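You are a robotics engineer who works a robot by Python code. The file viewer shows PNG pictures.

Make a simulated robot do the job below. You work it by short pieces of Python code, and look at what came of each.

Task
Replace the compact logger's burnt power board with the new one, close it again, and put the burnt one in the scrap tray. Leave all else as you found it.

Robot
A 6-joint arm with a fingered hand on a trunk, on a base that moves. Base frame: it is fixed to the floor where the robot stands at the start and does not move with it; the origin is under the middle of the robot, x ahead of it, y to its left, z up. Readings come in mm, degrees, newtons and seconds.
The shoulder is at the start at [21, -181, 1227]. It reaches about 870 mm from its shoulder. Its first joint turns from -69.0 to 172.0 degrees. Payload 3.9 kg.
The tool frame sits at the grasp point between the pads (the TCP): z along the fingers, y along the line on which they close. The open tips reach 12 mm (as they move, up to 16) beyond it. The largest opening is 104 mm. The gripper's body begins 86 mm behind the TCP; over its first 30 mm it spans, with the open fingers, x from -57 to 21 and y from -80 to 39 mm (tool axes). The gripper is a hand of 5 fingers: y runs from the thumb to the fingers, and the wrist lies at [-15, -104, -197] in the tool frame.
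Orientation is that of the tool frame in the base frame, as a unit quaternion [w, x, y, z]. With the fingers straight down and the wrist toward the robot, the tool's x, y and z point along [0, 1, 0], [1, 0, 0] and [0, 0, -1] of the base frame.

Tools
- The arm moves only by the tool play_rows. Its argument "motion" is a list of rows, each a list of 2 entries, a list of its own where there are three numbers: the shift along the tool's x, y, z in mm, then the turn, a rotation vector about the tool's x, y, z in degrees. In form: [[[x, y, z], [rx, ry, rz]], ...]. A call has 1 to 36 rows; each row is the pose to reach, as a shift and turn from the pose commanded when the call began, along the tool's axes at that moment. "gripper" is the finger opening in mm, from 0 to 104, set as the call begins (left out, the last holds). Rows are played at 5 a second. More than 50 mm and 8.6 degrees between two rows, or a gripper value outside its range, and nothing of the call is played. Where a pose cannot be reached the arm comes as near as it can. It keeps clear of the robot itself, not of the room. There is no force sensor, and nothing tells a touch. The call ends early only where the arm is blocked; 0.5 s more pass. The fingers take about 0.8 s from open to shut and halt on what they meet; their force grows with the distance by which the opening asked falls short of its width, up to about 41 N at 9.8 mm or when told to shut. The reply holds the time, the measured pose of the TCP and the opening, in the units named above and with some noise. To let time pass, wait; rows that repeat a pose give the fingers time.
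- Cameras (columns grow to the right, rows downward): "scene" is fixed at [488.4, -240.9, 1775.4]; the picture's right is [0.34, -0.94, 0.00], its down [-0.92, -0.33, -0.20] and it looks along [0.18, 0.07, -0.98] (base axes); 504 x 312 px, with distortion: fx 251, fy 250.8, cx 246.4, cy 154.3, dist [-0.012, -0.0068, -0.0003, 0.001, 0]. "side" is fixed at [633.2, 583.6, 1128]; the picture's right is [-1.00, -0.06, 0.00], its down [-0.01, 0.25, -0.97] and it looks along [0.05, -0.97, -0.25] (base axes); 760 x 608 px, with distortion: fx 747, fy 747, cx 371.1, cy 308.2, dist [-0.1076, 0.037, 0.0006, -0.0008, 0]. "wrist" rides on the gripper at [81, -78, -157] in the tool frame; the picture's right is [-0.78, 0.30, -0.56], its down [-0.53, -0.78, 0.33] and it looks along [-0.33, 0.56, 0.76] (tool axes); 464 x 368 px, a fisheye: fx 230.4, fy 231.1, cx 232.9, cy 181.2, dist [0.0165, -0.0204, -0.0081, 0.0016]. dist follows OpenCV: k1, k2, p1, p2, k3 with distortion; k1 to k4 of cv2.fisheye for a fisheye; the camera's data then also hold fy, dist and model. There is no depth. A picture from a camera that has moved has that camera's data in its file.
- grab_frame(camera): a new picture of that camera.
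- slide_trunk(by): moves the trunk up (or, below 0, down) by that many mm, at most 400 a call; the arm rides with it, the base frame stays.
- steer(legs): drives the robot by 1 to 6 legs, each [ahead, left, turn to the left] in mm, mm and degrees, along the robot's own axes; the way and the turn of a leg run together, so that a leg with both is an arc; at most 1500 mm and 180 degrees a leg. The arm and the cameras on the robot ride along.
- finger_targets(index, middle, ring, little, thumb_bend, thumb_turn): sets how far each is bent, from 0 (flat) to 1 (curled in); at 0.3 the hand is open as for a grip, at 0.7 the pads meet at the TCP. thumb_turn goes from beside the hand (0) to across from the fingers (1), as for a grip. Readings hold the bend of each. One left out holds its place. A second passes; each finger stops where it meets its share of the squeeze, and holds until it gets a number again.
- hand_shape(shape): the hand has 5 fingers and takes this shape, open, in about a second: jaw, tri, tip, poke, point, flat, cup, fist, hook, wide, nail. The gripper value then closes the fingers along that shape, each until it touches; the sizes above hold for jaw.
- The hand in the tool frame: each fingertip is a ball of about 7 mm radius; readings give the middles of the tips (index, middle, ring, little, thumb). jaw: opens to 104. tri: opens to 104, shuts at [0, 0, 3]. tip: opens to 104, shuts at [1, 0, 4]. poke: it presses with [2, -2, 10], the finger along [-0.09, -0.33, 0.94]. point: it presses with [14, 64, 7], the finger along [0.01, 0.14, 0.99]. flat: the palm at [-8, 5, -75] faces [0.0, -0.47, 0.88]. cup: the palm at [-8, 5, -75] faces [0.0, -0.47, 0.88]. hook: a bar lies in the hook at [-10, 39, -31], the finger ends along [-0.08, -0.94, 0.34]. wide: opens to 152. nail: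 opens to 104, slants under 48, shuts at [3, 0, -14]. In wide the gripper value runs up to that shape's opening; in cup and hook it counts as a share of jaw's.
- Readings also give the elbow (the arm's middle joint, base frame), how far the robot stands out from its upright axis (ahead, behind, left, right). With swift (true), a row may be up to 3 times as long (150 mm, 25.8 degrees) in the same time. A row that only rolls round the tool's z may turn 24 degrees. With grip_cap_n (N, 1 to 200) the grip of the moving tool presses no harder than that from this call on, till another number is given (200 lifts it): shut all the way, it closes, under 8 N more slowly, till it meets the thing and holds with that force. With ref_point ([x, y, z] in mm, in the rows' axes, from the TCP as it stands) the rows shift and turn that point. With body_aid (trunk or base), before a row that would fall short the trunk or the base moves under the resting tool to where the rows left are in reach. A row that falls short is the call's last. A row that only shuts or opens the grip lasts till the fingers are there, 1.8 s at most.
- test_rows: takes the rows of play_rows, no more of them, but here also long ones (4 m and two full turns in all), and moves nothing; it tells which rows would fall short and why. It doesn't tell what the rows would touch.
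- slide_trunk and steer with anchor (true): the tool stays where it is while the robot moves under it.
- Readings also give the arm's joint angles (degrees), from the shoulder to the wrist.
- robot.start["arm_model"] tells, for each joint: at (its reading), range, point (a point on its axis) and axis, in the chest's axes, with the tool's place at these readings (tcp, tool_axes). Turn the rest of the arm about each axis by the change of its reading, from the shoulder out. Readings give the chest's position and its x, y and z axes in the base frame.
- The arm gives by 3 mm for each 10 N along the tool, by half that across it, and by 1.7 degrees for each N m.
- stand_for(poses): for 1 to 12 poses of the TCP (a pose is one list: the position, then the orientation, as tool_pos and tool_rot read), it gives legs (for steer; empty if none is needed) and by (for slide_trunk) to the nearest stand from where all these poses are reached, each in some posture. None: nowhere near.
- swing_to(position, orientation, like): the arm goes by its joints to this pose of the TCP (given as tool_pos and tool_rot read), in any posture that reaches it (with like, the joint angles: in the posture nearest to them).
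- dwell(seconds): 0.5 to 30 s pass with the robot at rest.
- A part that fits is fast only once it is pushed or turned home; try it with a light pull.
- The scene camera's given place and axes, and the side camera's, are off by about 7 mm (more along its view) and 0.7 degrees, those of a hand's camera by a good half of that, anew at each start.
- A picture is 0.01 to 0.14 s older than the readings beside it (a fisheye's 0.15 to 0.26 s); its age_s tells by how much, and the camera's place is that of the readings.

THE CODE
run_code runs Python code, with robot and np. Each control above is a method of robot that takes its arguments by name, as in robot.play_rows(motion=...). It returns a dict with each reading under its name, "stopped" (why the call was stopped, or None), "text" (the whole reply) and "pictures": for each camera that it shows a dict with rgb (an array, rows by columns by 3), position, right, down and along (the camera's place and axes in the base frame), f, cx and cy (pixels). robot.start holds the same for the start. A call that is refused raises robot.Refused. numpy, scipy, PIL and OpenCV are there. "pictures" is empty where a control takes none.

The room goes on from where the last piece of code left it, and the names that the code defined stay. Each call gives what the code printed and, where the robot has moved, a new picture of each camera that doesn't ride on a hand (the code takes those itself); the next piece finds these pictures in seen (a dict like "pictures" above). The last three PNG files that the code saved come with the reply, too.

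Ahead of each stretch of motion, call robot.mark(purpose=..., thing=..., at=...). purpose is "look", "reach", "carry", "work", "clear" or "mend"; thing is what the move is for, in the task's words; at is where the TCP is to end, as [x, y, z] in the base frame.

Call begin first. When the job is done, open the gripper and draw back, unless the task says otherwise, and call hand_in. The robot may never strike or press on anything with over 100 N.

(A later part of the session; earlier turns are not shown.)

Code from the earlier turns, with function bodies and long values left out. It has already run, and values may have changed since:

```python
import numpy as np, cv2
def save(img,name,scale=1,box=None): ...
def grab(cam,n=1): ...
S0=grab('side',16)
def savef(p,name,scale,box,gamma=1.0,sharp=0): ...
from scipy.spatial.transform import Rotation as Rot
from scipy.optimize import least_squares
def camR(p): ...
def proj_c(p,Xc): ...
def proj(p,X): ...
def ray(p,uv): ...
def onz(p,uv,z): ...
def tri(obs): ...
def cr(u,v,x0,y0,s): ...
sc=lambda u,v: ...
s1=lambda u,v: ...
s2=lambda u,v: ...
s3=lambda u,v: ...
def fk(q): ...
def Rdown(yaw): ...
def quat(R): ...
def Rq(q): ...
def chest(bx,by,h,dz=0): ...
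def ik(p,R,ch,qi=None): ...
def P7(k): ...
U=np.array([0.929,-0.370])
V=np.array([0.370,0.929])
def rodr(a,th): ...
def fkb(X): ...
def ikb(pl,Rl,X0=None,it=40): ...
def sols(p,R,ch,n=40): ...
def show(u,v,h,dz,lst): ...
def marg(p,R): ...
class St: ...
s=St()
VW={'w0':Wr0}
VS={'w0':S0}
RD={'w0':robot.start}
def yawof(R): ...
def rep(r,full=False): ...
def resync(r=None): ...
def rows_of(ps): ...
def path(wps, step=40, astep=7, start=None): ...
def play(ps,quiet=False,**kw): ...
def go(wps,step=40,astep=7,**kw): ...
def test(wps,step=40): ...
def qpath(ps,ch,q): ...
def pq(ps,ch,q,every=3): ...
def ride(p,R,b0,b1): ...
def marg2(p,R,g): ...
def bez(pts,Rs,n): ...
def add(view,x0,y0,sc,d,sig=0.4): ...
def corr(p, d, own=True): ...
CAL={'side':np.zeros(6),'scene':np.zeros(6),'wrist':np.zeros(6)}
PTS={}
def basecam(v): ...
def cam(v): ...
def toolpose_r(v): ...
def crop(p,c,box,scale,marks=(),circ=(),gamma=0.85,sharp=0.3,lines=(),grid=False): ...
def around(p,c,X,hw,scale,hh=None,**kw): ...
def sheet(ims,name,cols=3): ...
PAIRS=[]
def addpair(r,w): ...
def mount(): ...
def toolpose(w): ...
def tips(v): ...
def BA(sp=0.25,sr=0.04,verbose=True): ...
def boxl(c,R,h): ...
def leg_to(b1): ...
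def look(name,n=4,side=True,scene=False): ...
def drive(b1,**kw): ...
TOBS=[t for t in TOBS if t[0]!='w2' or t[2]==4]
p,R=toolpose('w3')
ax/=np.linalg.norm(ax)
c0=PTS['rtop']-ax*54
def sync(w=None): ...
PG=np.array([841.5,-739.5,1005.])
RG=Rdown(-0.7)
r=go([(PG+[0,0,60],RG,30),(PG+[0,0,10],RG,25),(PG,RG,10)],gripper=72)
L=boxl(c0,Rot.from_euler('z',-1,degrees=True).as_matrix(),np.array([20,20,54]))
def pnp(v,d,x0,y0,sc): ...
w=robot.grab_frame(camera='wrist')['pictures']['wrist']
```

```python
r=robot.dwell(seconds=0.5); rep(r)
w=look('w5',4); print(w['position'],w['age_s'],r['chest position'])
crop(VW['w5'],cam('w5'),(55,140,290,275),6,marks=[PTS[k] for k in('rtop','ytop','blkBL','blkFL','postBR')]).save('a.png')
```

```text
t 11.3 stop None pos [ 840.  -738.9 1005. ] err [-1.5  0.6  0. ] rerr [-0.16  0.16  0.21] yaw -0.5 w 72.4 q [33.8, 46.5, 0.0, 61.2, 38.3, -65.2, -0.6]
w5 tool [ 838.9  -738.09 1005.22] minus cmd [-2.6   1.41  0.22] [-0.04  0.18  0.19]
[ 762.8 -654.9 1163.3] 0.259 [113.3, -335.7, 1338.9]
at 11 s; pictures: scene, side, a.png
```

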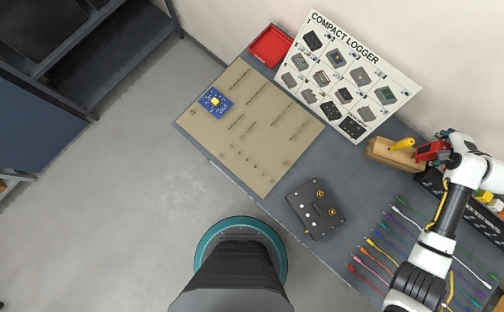

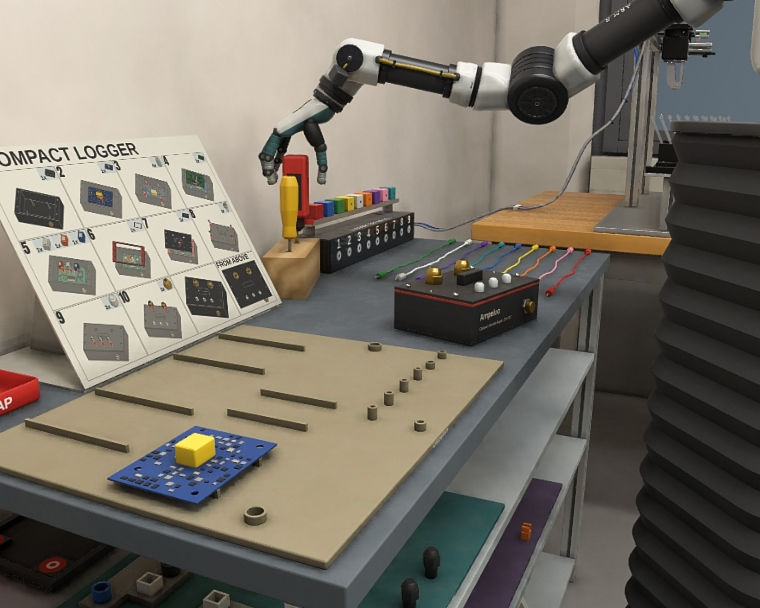

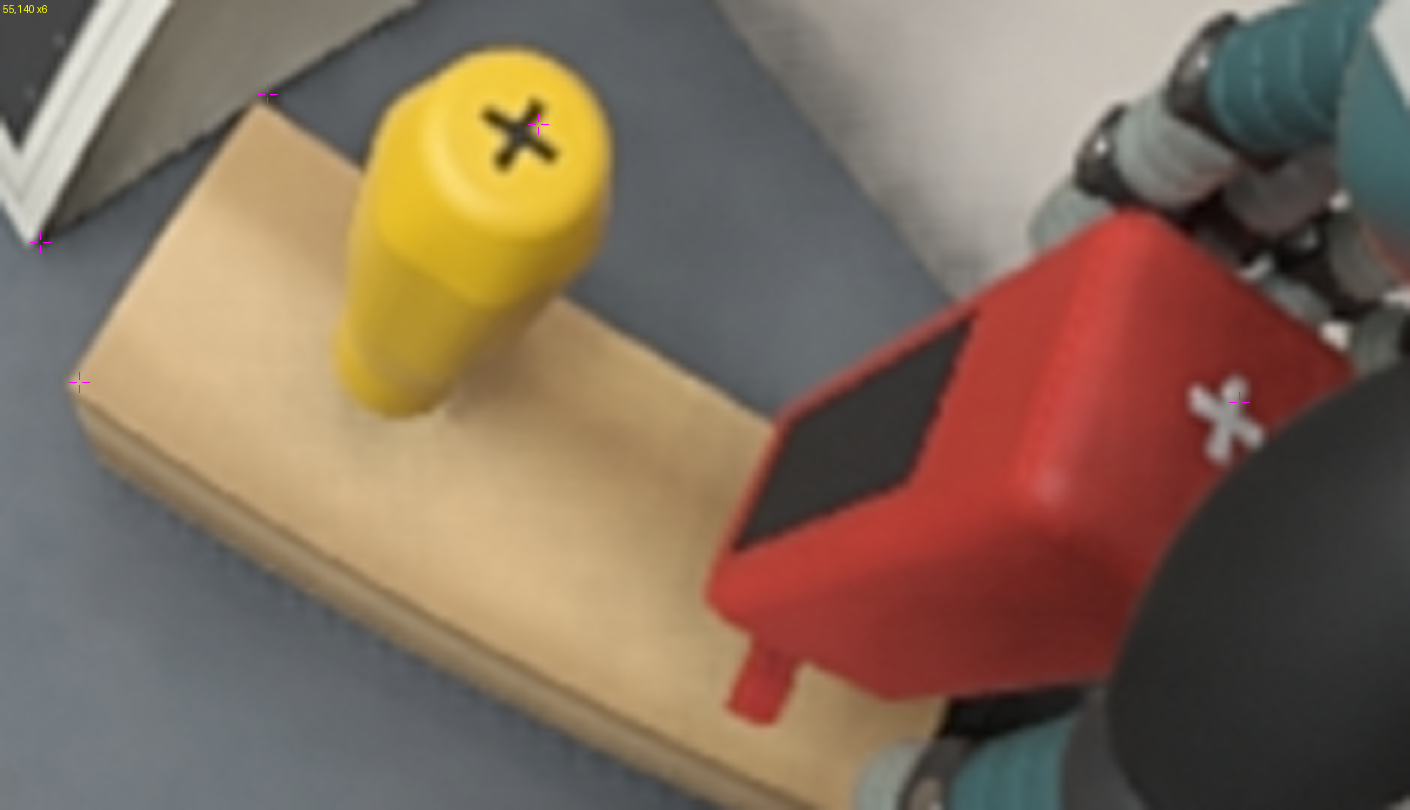

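```python
d5=dict(rtop=(1226,418),ytop=(520,135),blkBL=(258,99),blkFL=(67,385),postBR=(29,247))
pnp('w5',d5,55,140,6)
add('w5',55,140,6,d5,0.4)
BA(sp=1.0,sr=0.15,verbose=['rt','scr'])
for v in ('w0','w1','w2','w3','w5'):
    p,R=toolpose(v); pr,Rr=toolpose_r(v); c=cam(v); c1=corr(VW[v],CAL['wrist'])
    print(v,'reading-cam',pr-p,np.degrees(Rot.from_matrix(Rr@R.T).as_rotvec()),'BA shift',c['position']-c1['position'],np.degrees(Rot.from_matrix(camR(c).T@camR(c1)).as_rotvec()))
    q=np.array(RD[v]['joint angles']); a,b,_=fk(q); cR=np.array(RD[v]['chest axes']).T; print('   fk-cam',cR@a+RD[v]['chest position']-p)
```

```text
resid [[2.3, -2.7], [3.1, -1.8], [1.6, -0.7], [2.1, -0.5], [2.0, -0.7]]
shift [ 2.46 -1.31 -0.02] [ 0.12 -0.48 -0.16 -0.16 -0.32  0.24  0.16  0.68  0.4   0.2 ]
cost 58.01569467712781 n 225
side [-1.25  2.26  6.08 -0.47  0.   -0.05] sd [2.08 1.33 1.59 0.07 0.1  0.07]
scene [-0.09  3.53 -1.27 -0.08 -0.26 -0.03] sd [2.58 2.99 1.44 0.18 0.15 0.1 ]
wrist [ 4.2   3.04  5.41 -0.23  0.04  0.27] sd [0.55 0.6  0.83 0.13 0.11 0.11]
tips [[-0.6, 0.2], [-0.8, -0.4], [0.2, -0.2], [0.2, -0.2], [0.5, 0.6], [1.1, -0.2], [-0.0, -0.1], [-0.9, -0.3], [-0.3, -0.1], [0.0, 0.5], [-0.1, 0.9]]
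scene rms 0.21  []
side rms 0.24  []
w0 rms 0.39 [ 0.22 -0.3  -0.19 -0.05 -0.03  0.1 ] [('pb4', (0.3, -1.2)), ('blkBL', (0.4, -0.8)), ('blkFR', (1.3, 0.0))]
w1 rms 0.27 [ 0.95 -0.03 -0.92  0.06  0.08  0.06] [('ytop', (0.9, -0.2))]
w2 rms 0.23 [-0.75 -0.53  0.4  -0.03 -0.06  0.1 ] [('matBR', (0.1, -0.8))]
w3 rms 0.21 [-0.34  0.23 -0.1   0.09 -0.04 -0.1 ] []
w5 rms 0.14 [ 0.75 -1.02  0.91  0.05  0.11 -0.08] []
rtop [ 840.93 -738.24 1046.57] [0.75 1.01 0.88]
scrBL [ 640.74 -435.51  886.31] [0.65 0.96 0.59]
scrBR [ 542.45 -564.57  886.32] [0.58 0.97 0.59]
scrFL [ 576.76 -387.26  886.33] [0.62 1.01 0.59]
scrFR [ 478.47 -515.64  886.32] [0.56 0.99 0.59]
w0 reading-cam [-0.18  0.94  0.76] [ 0.    0.05 -0.09] BA shift [0.19 0.05 0.37] [ 0.07  0.02 -0.09]
   fk-cam [-0.26  3.52  3.32]
w1 reading-cam [-1.56  0.2  -0.3 ] [-0.05  0.   -0.17] BA shift [-0.21 -0.42  1.24] [-0.01 -0.11 -0.04]
   fk-cam [-0.08  3.73  2.59]
w2 reading-cam [ 0.14  0.8  -0.27] [ 0.03 -0.01  0.24] BA shift [ 0.64  0.55 -0.55] [ 0.1  -0.01 -0.07]
   fk-cam [0.04 3.45 2.82]
w3 reading-cam [-0.36 -0.22  0.18] [ 0.17 -0.05 -0.02] BA shift [-0.33  0.18 -0.19] [-0.   -0.01  0.13]
   fk-cam [-1.46  3.41  3.3 ]
w5 reading-cam [ 1.1  -0.81 -0.22] [-0.12 -0.02  0.02] BA shift [ 1.52 -0.35  0.06] [-0.12 -0.06  0.05]
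   fk-cam [-0.27  2.57  4.46]
at 11 s; pictures: none, as the robot has not moved
```

```python
def est(w=None,r=None):
    r=r or s.last; w=w or robot.grab_frame(camera='wrist')['pictures']['wrist']
    p1,R1=toolpose(w); p2=np.array(r['tool_pos']); R2=Rq(r['tool_rot'])
    return (p1+p2)/2, Rot.from_matrix([R1,R2]).mean().as_matrix()
def sync(w=None): s.p,s.R=est(w); return s.p
s.p=np.array([840.2,-738.6,1005.1]); s.R=est(VW['w5'])[1]
robot.mark(purpose='reach',thing='power screwdriver',at=PG.tolist())
r=play([(PG,s.R)]*4,gripper=27)
w=look('w6',4); print(r['fingertips'],r['bend'])
crop(w,cam('w6'),(60,120,380,368),4).save('a.png')
crop(VS['w6'],cam('side'),(240,80,380,270),6).save('b.png')
```

```text
t 12.6 stop None pos [ 842.1 -739.7 1005.9] err [ 0.6 -0.2  0.9] rerr [ 0.1  -0.01  0.01] yaw -0.5 w 30.7 q [34.7, 46.2, 0.0, 60.0, 38.1, -65.0, -1.4]
w6 tool [ 841.67 -740.24 1005.37] minus cmd [ 0.17 -0.74  0.37] [ 0.05 -0.02 -0.01]
[[5.2, 25.0, 3.7], [-11.0, 25.1, 3.8], [-27.5, 19.3, -0.3], [-43.3, 20.4, -12.3], [0.6, -25.7, 2.9]] [0.56, 0.56, 0.61, 0.62, 0.56, 1.0]
at 13 s; pictures: scene, side, a.png, b.png
```

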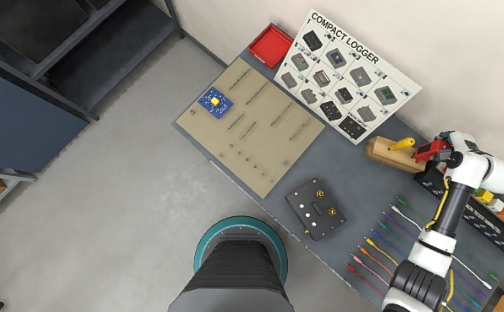

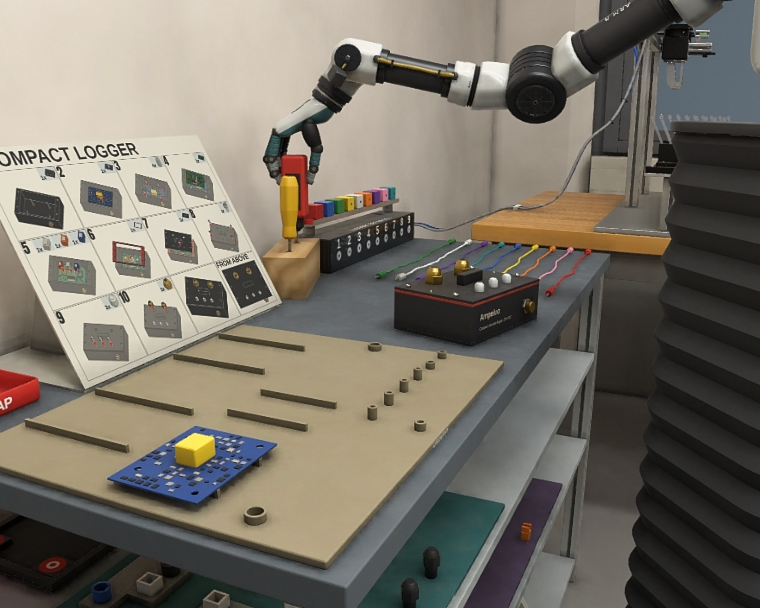

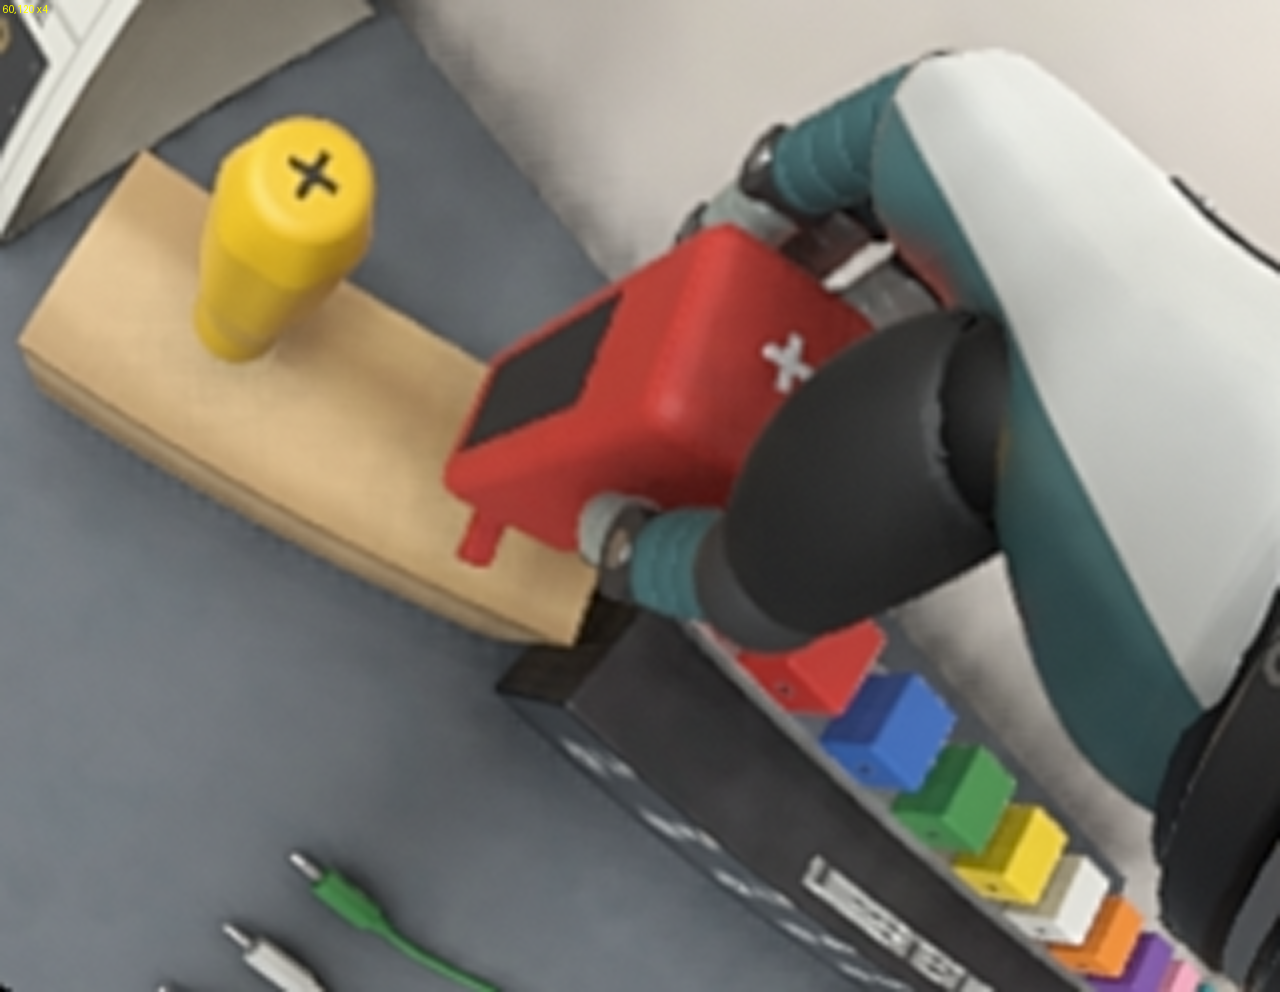

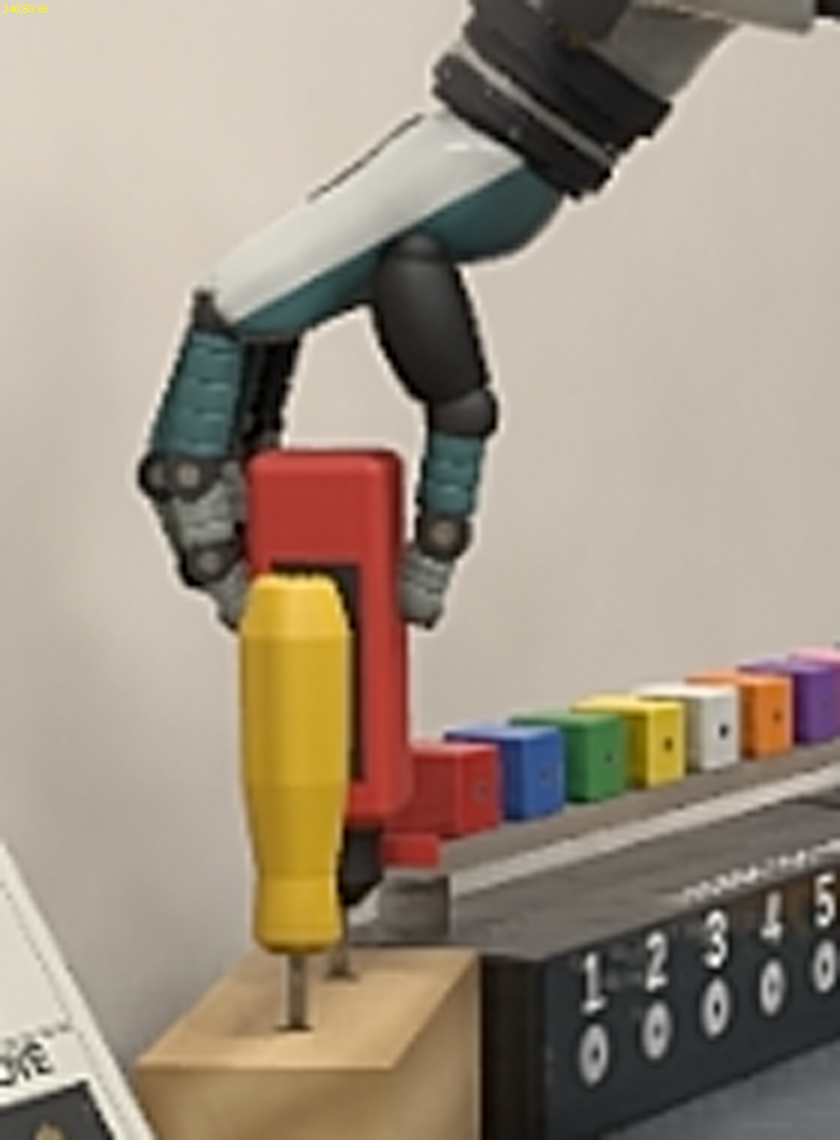

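```python
DRV_GRASP=est(VW['w6']); BDa=list(s.last['robot x, y, heading'])
robot.mark(purpose='carry',thing='power screwdriver',at=(PG+[0,0,90]).tolist())
p0=s.p.copy()
r=play([(p0+[0,0,z],s.R) for z in (4,12,25,42,60,76,86,90,90)])
w=look('w7',6); print(r['fingertips'],r['bend'])
crop(w,cam('w7'),(60,120,380,368),4).save('a.png')
crop(VS['w7'],cam('side'),(240,80,380,270),7).save('b.png')
```

```text
t 15.0 stop None pos [ 842.8 -739.2 1095.8] err [1.3 0.3 0.8] rerr [ 0.18  0.07 -0.07] yaw -0.6 w 31.0 q [40.9, 49.6, 0.0, 66.3, 38.2, -76.7, 0.7]
w7 tool [ 842.03 -739.91 1095.14] minus cmd [ 0.53 -0.41  0.14] [ 0.05  0.03 -0.09]
[[6.9, 22.9, 4.5], [-11.5, 24.5, 5.3], [-27.2, 14.5, -0.9], [-43.0, 18.9, -12.9], [-0.1, -28.2, 3.2]] [0.57, 0.57, 0.64, 0.64, 0.55, 1.0]
at 15 s; pictures: scene, side, a.png, b.png
```

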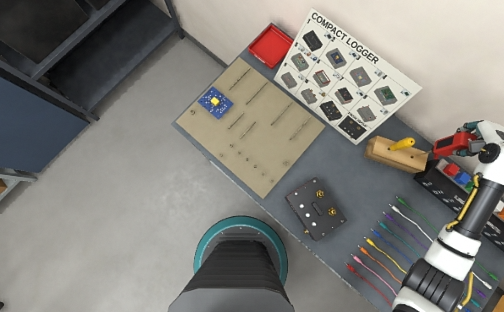

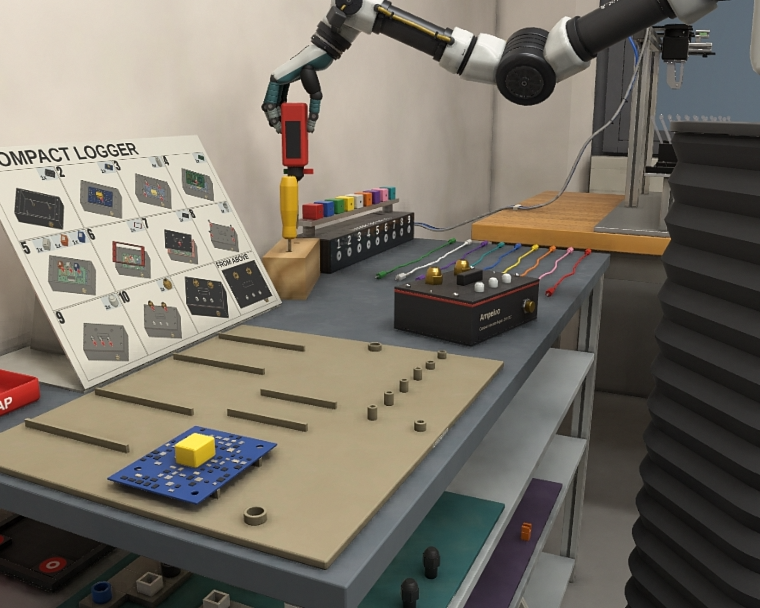

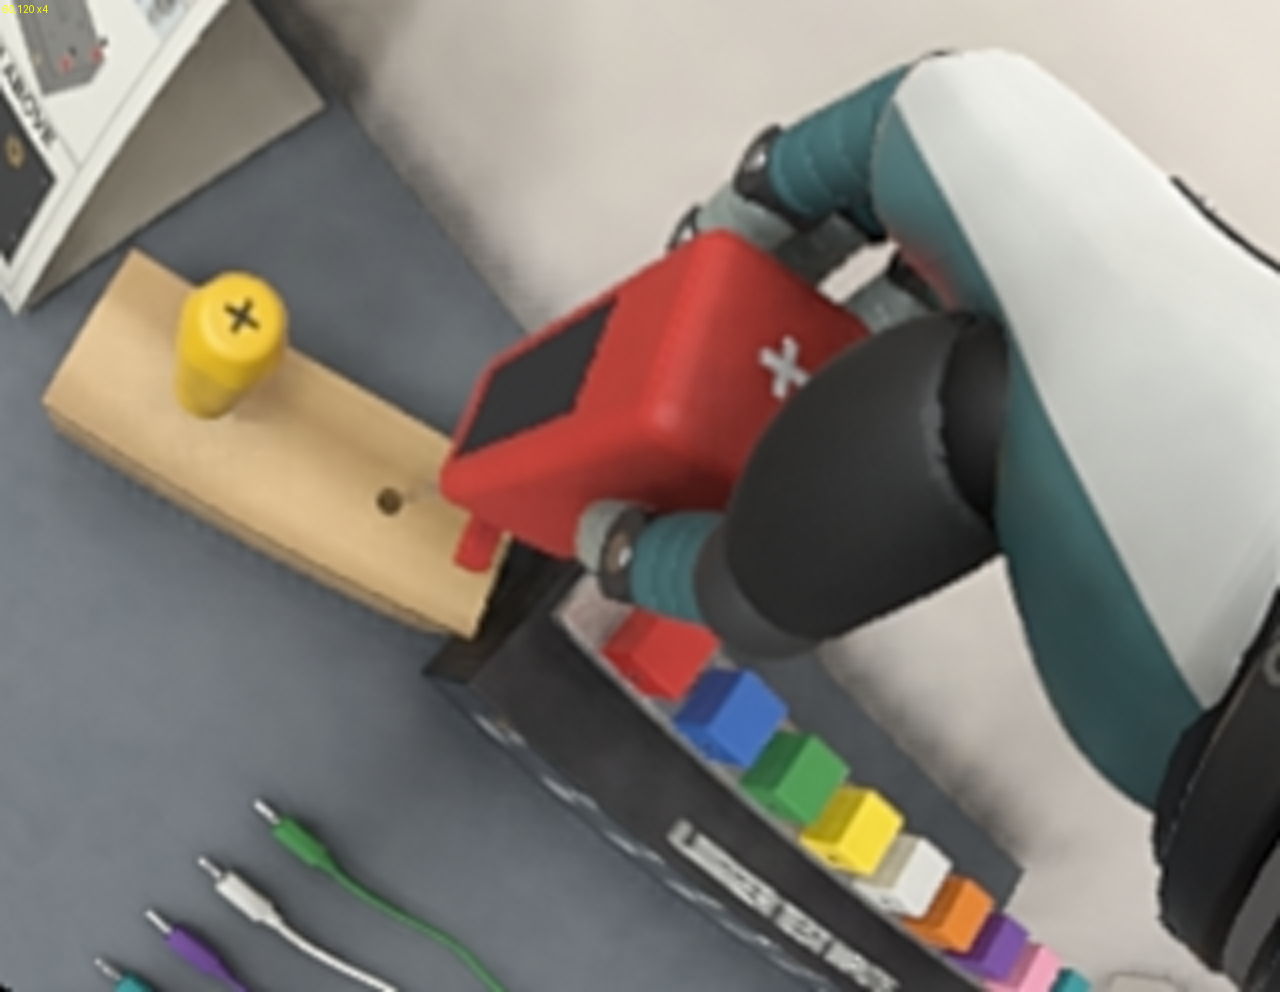

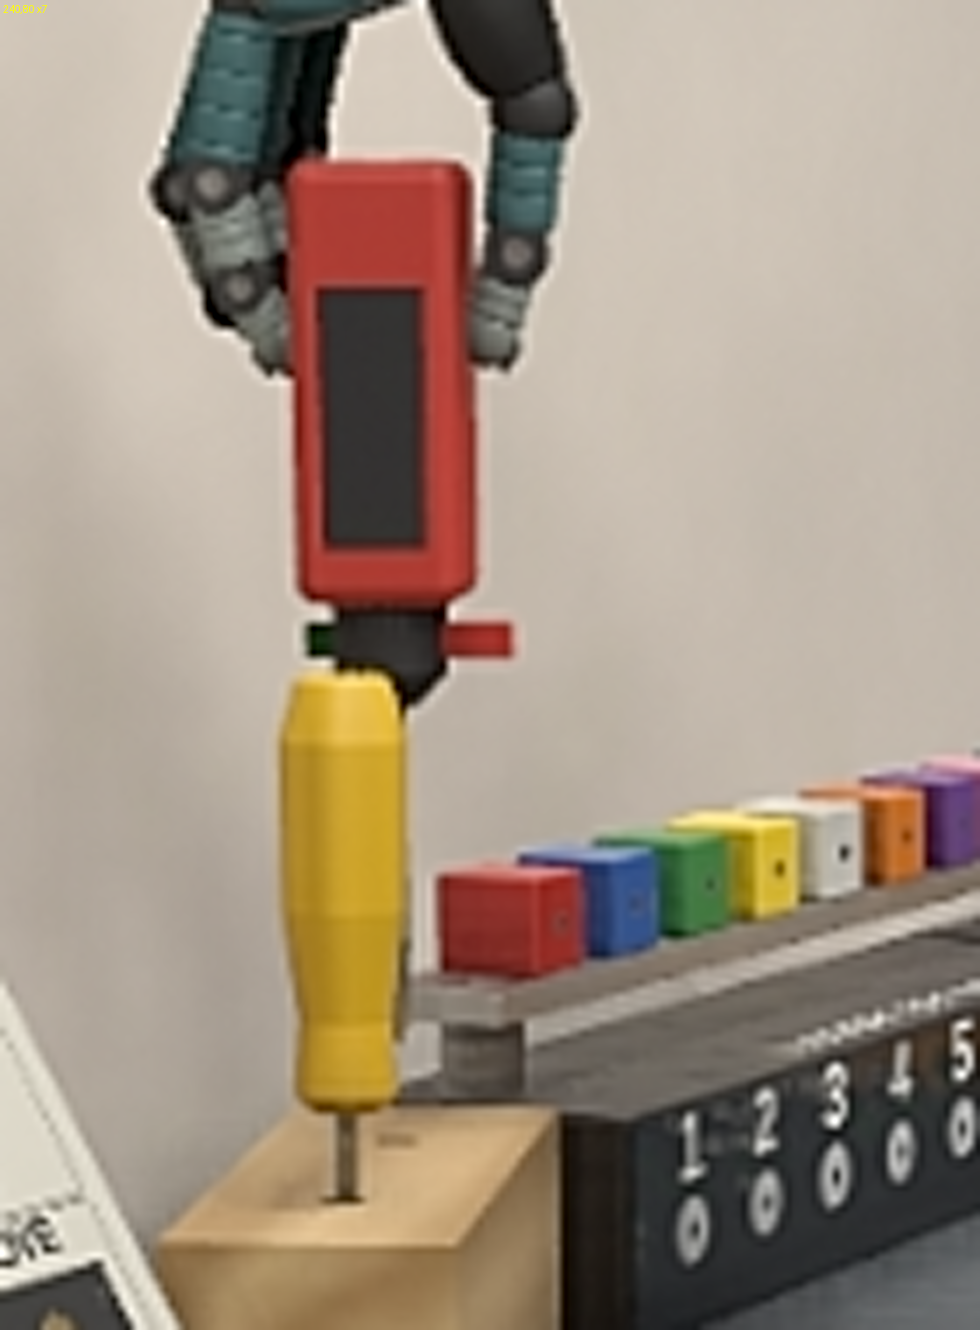

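```python
CH0p=np.array([-29.5,-5.5,1338.5]); CH0R=np.eye(3)
G=[(20,40,90,20,-75,20),(45,0,70,-10,-75,20),(0,70,90,50,-50,30)]
st=[(u,v,h,0) for u in (-20,20,50,80,110) for v in (-150,-100,-50,0,50,100,150) for h in (-20,-10,0,10,20,30)]
chs=[chest(*(u*U+v*V),h,dz) for u,v,h,dz in st]
CP=np.array([c[0] for c in chs]); CR=np.array([c[1] for c in chs])
def margc(p,R):
    pl=np.einsum('nji,nj->ni',CR,np.array(p,float)-CP); Rl=CR.transpose(0,2,1)@R
    best=None
    for g in G:
        X,m,_=ikb(pl,Rl,g,30); m=np.where((X[:,4]<-15)&(X[:,1]<95),m,np.minimum(m,-5))
        _,_,P,A=fkb(X); p_,_,_,_=fkb(X); J=np.concatenate([np.cross(A,p_[:,None]-P),200*A],2); sv=np.linalg.svd(J,compute_uv=False)[:,-1]
        m=np.minimum(m,sv*0.6)
        best=m if best is None else np.maximum(best,m)
    return best
for y in (-20,0,20):
    ms=[margc(PTS[k]+[0,0,dz],Rdown(y)) for k,dz in (('scrFR',180),('scrFR',215),('scrBR',215),('scrBL',215),('scrFL',215),('so1',180),('so1',240),('so4',240))]
    d=np.min(ms,0)
    for i in np.argsort(-d)[:5]: print(y,st[i],(st[i][0]*U+st[i][1]*V).round(0),np.array(ms)[:,i].round(0))
```

```text
-20 (-20, 100, 0, 0) [ 18. 100.] [21. 17. 24. 34. 27. 16. 16. 24.]
-20 (-20, 50, 0, 0) [-0. 54.] [27. 24. 32. 38. 25. 11. 11. 24.]
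-20 (-20, -100, 10, 0) [-56. -86.] [17.  9. 33. 32. 20. 11. 10. 19.]
-20 (-20, 150, 0, 0) [ 37. 147.] [18. 13.  8. 27. 31. 22. 22. 24.]
-20 (20, 150, -10, 0) [ 74. 132.] [35. 33. 22. 36. 25.  8.  7. 23.]
0 (-20, 50, 0, 0) [-0. 54.] [26. 23. 23. 30. 27. 15. 15. 26.]
0 (-20, 0, 0, 0) [-19.   7.] [32. 29. 31. 35. 25. 11. 10. 23.]
0 (50, 150, -10, 0) [102. 121.] [27. 25. 19. 31. 25. 10.  9. 18.]
0 (80, 150, -10, 0) [130. 110.] [15.  9. 27. 28. 26.  7.  7. 14.]
0 (-20, -50, 0, 0) [-37. -39.] [36. 32. 33. 37. 24.  7.  6. 17.]
20 (-20, 0, 0, 0) [-19.   7.] [32. 30. 17. 16. 24. 14. 14. 26.]
20 (20, 0, 0, 0) [19. -7.] [21. 17. 28. 28. 22. 12. 11. 20.]
20 (80, 150, -10, 0) [130. 110.] [24. 22. 10. 24. 24. 14. 13. 13.]
20 (20, 50, 0, 0) [37. 39.] [15. 10. 22. 28. 25. 17. 16. 19.]
20 (-20, -50, 0, 0) [-37. -39.] [34. 30. 27. 21. 23. 11. 10. 22.]
at 15 s; pictures: none, as the robot has not moved
```

```python
BW=[0,55,0]
def arcpath(b1,p,n=8):
    b0=s.last['robot x, y, heading']; a,l,th=leg_to(b1); out=[]
    for t in np.linspace(0,1,n+1)[1:]:
        T=np.radians(th*t); k=1 if abs(T)<1e-6 else np.sin(T/2)/(T/2); an=np.radians(b0[2])+T/2
        D=k*t*np.array([[np.cos(an),-np.sin(an)],[np.sin(an),np.cos(an)]])@[a,l]
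        b=[b0[0]+D[0],b0[1]+D[1],b0[2]+th*t]; out.append(np.r_[ride(p,np.eye(3),b0,b)[0],np.array(b[:2])@U])
    return np.array(out)
ap=arcpath(BW,s.p); print(ap)
assert np.min(np.linalg.norm(ap[:,:2]-PTS['ytop'][:2],axis=1))>70
robot.mark(purpose='carry',thing='power screwdriver',at=ap[-1,:3].round(0).tolist())
r=drive(BW)
w=look('w8',8); print(r['fingertips'])
crop(w,cam('w8'),(60,150,260,330),7).save('a.png')
crop(VS['w8'],cam('side'),(400,90,560,320),6).save('b.png')
```

```text
[[ 798.5  -725.42 1095.    208.18]
 [ 756.15 -709.5  1095.    170.75]
 [ 714.53 -691.76 1095.    134.81]
 [ 673.72 -672.24 1095.    100.42]
 [ 633.78 -650.98 1095.     67.65]
 [ 594.8  -628.01 1095.     36.56]
 [ 556.85 -603.38 1095.      7.2 ]
 [ 519.99 -577.14 1095.    -20.37]]
leg [-71.8, 396.0, -19.8]
t 18.3 stop None pos [ 521.9 -579.2 1094.9] err [ 1.88 -3.48 -0.1 ] rerr [ 0.13 -0.13 -0.22] yaw -20.5 w 31.4 q [41.0, 49.6, 0.0, 66.1, 38.2, -76.6, 0.6]
[-0.0, 56.4, -0.0] [-24.0, 48.0, 1338.4] None
w8 tool [ 522.06 -579.97 1095.71] minus cmd [ 2.04 -4.25  0.71] [-0.06 -0.03 -0.12]
[[6.6, 23.2, 4.9], [-10.5, 22.4, 4.5], [-27.2, 14.5, -0.9], [-43.0, 18.9, -12.9], [0.7, -28.5, 2.4]]
at 18 s; pictures: scene, side, a.png, b.png
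```

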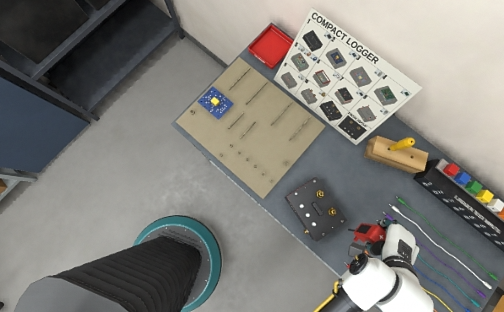

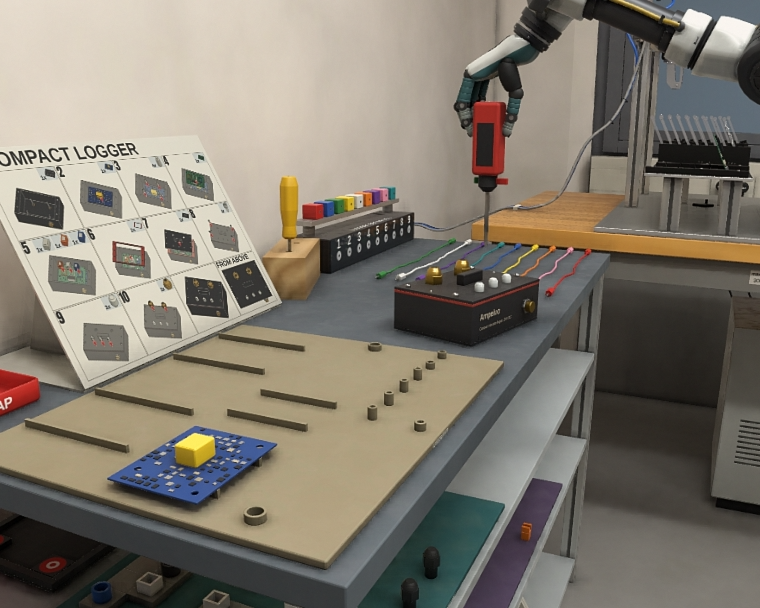

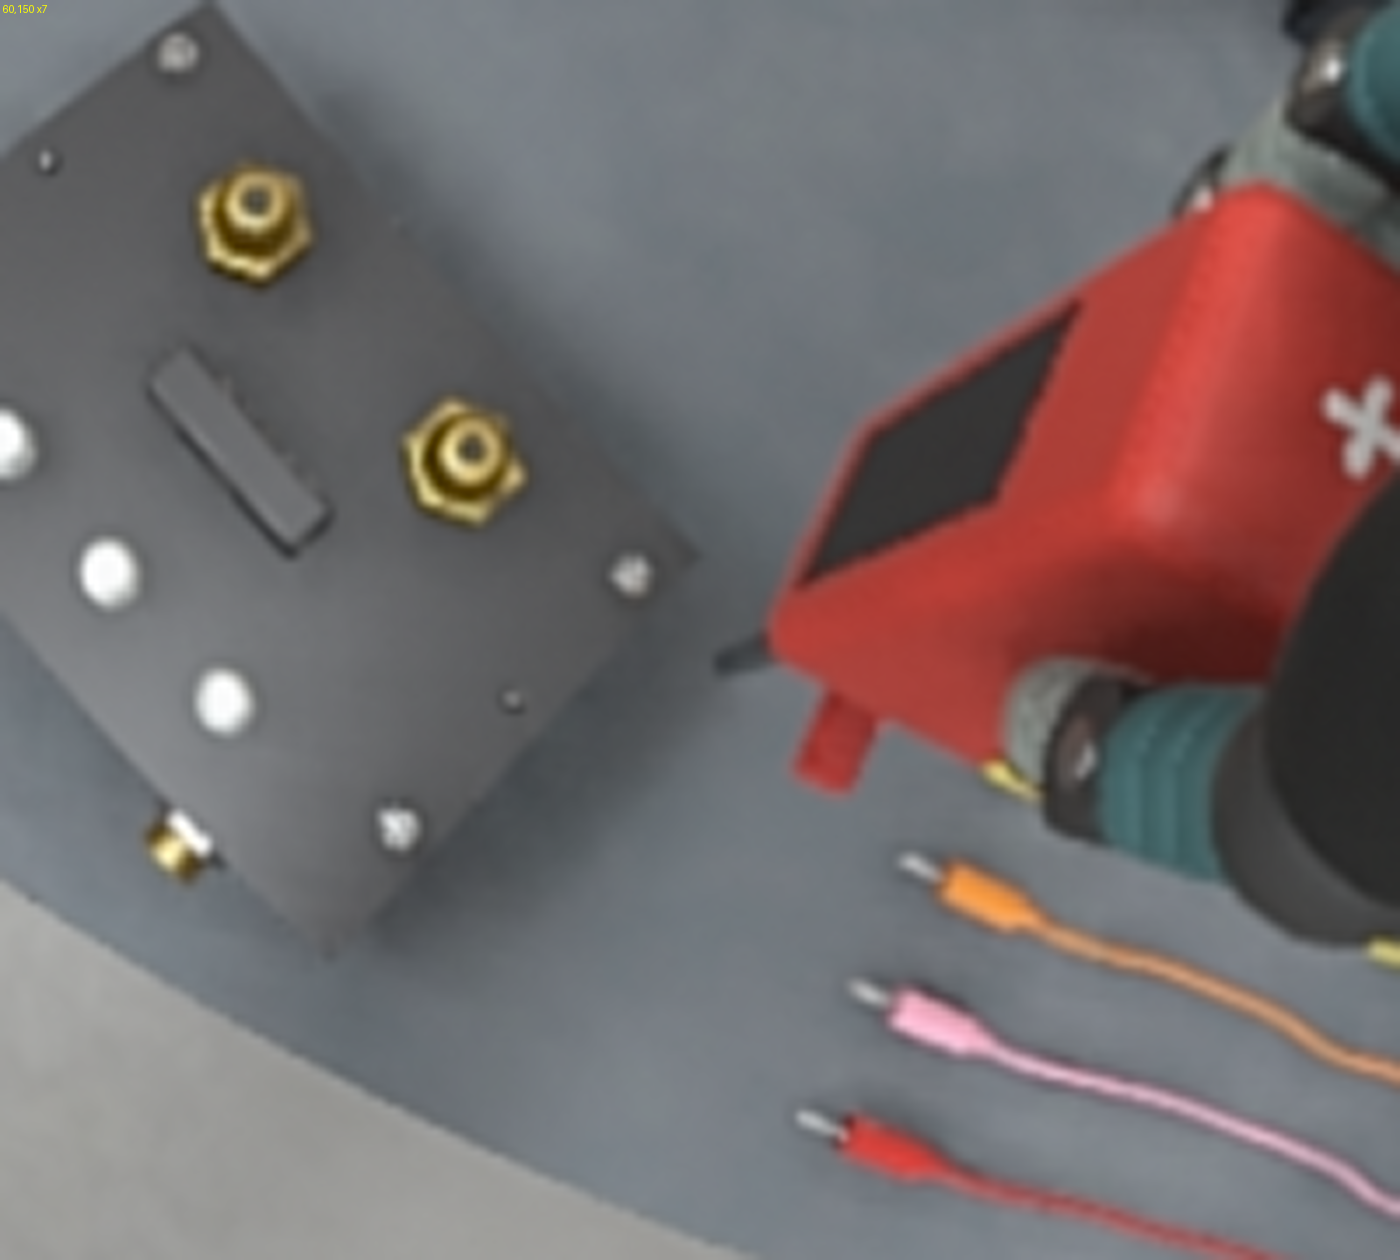

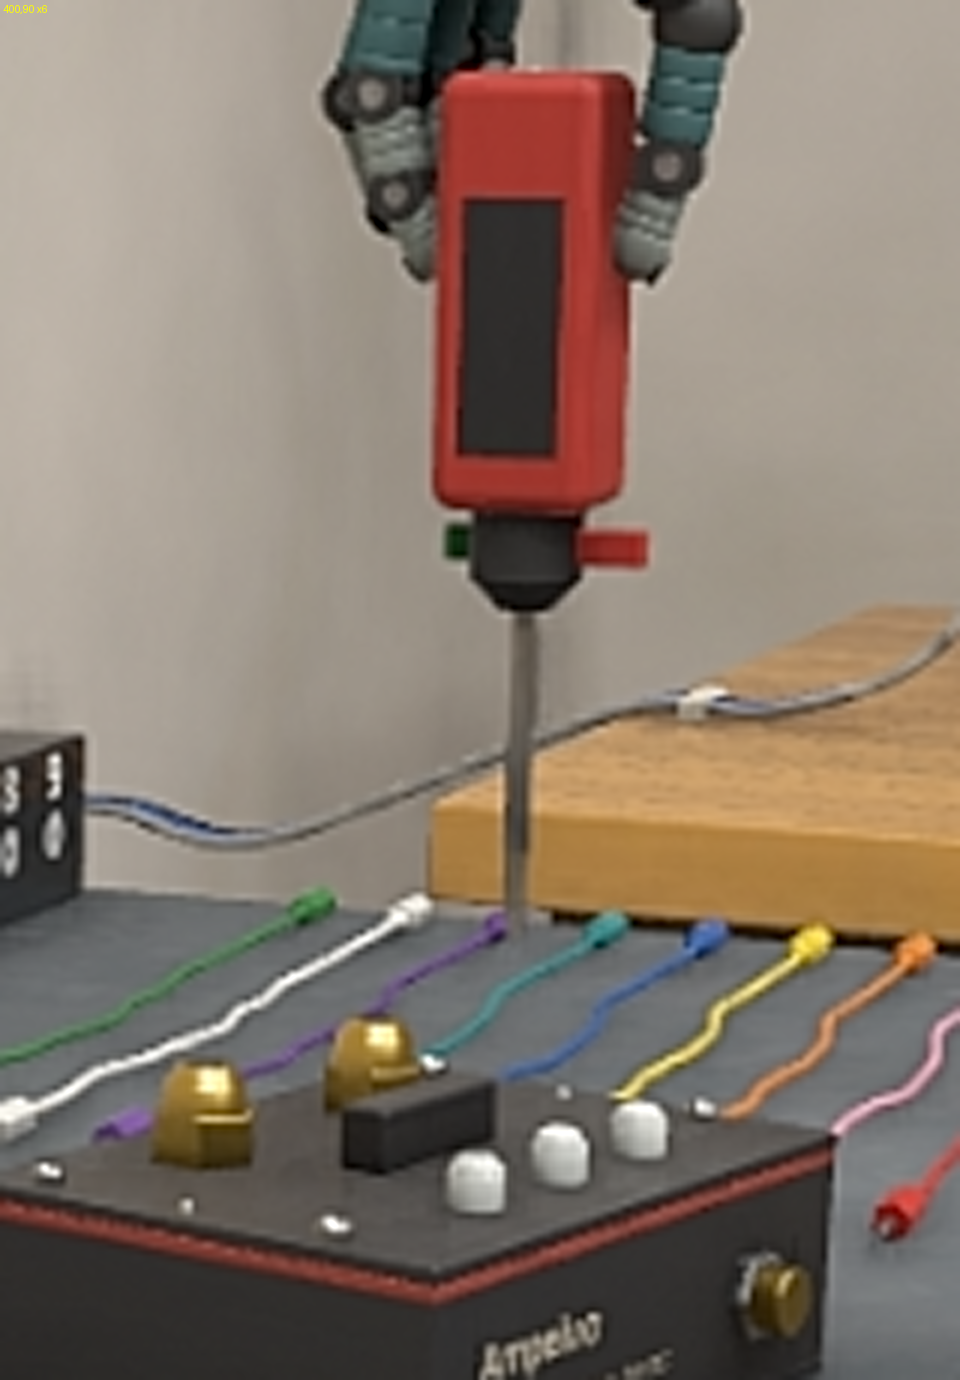

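```python
def diffimg(a,b,gain=4):
    g=np.median(a['f32'][150:400].reshape(-1,3),0)/np.median(b['f32'][150:400].reshape(-1,3),0)
    return {'f32':np.clip(128+gain*(a['f32']-b['f32']*g),0,255).astype(np.float32)}
sheet([crop(VS['w8'],cam('side'),(466,180,506,260),14),crop(diffimg(VS['w8'],S0),cam('side'),(466,180,506,260),14,sharp=0)],'a.png')
crop(VW['w8'],cam('w8'),(100,215,190,295),15,marks=[PTS[k] for k in('scrBR','scrFR','pinR','lidBR','lidFR')]).save('b.png')
crop(VW['w8'],cam('w8'),(15,135,135,265),10,marks=[PTS[k] for k in('scrBL','scrFL','pinL','lidBL','lidFL','lp1','lp2','lp3')]).save('c.png')
```

```text
at 18 s; pictures: a.png, b.png, c.png
```

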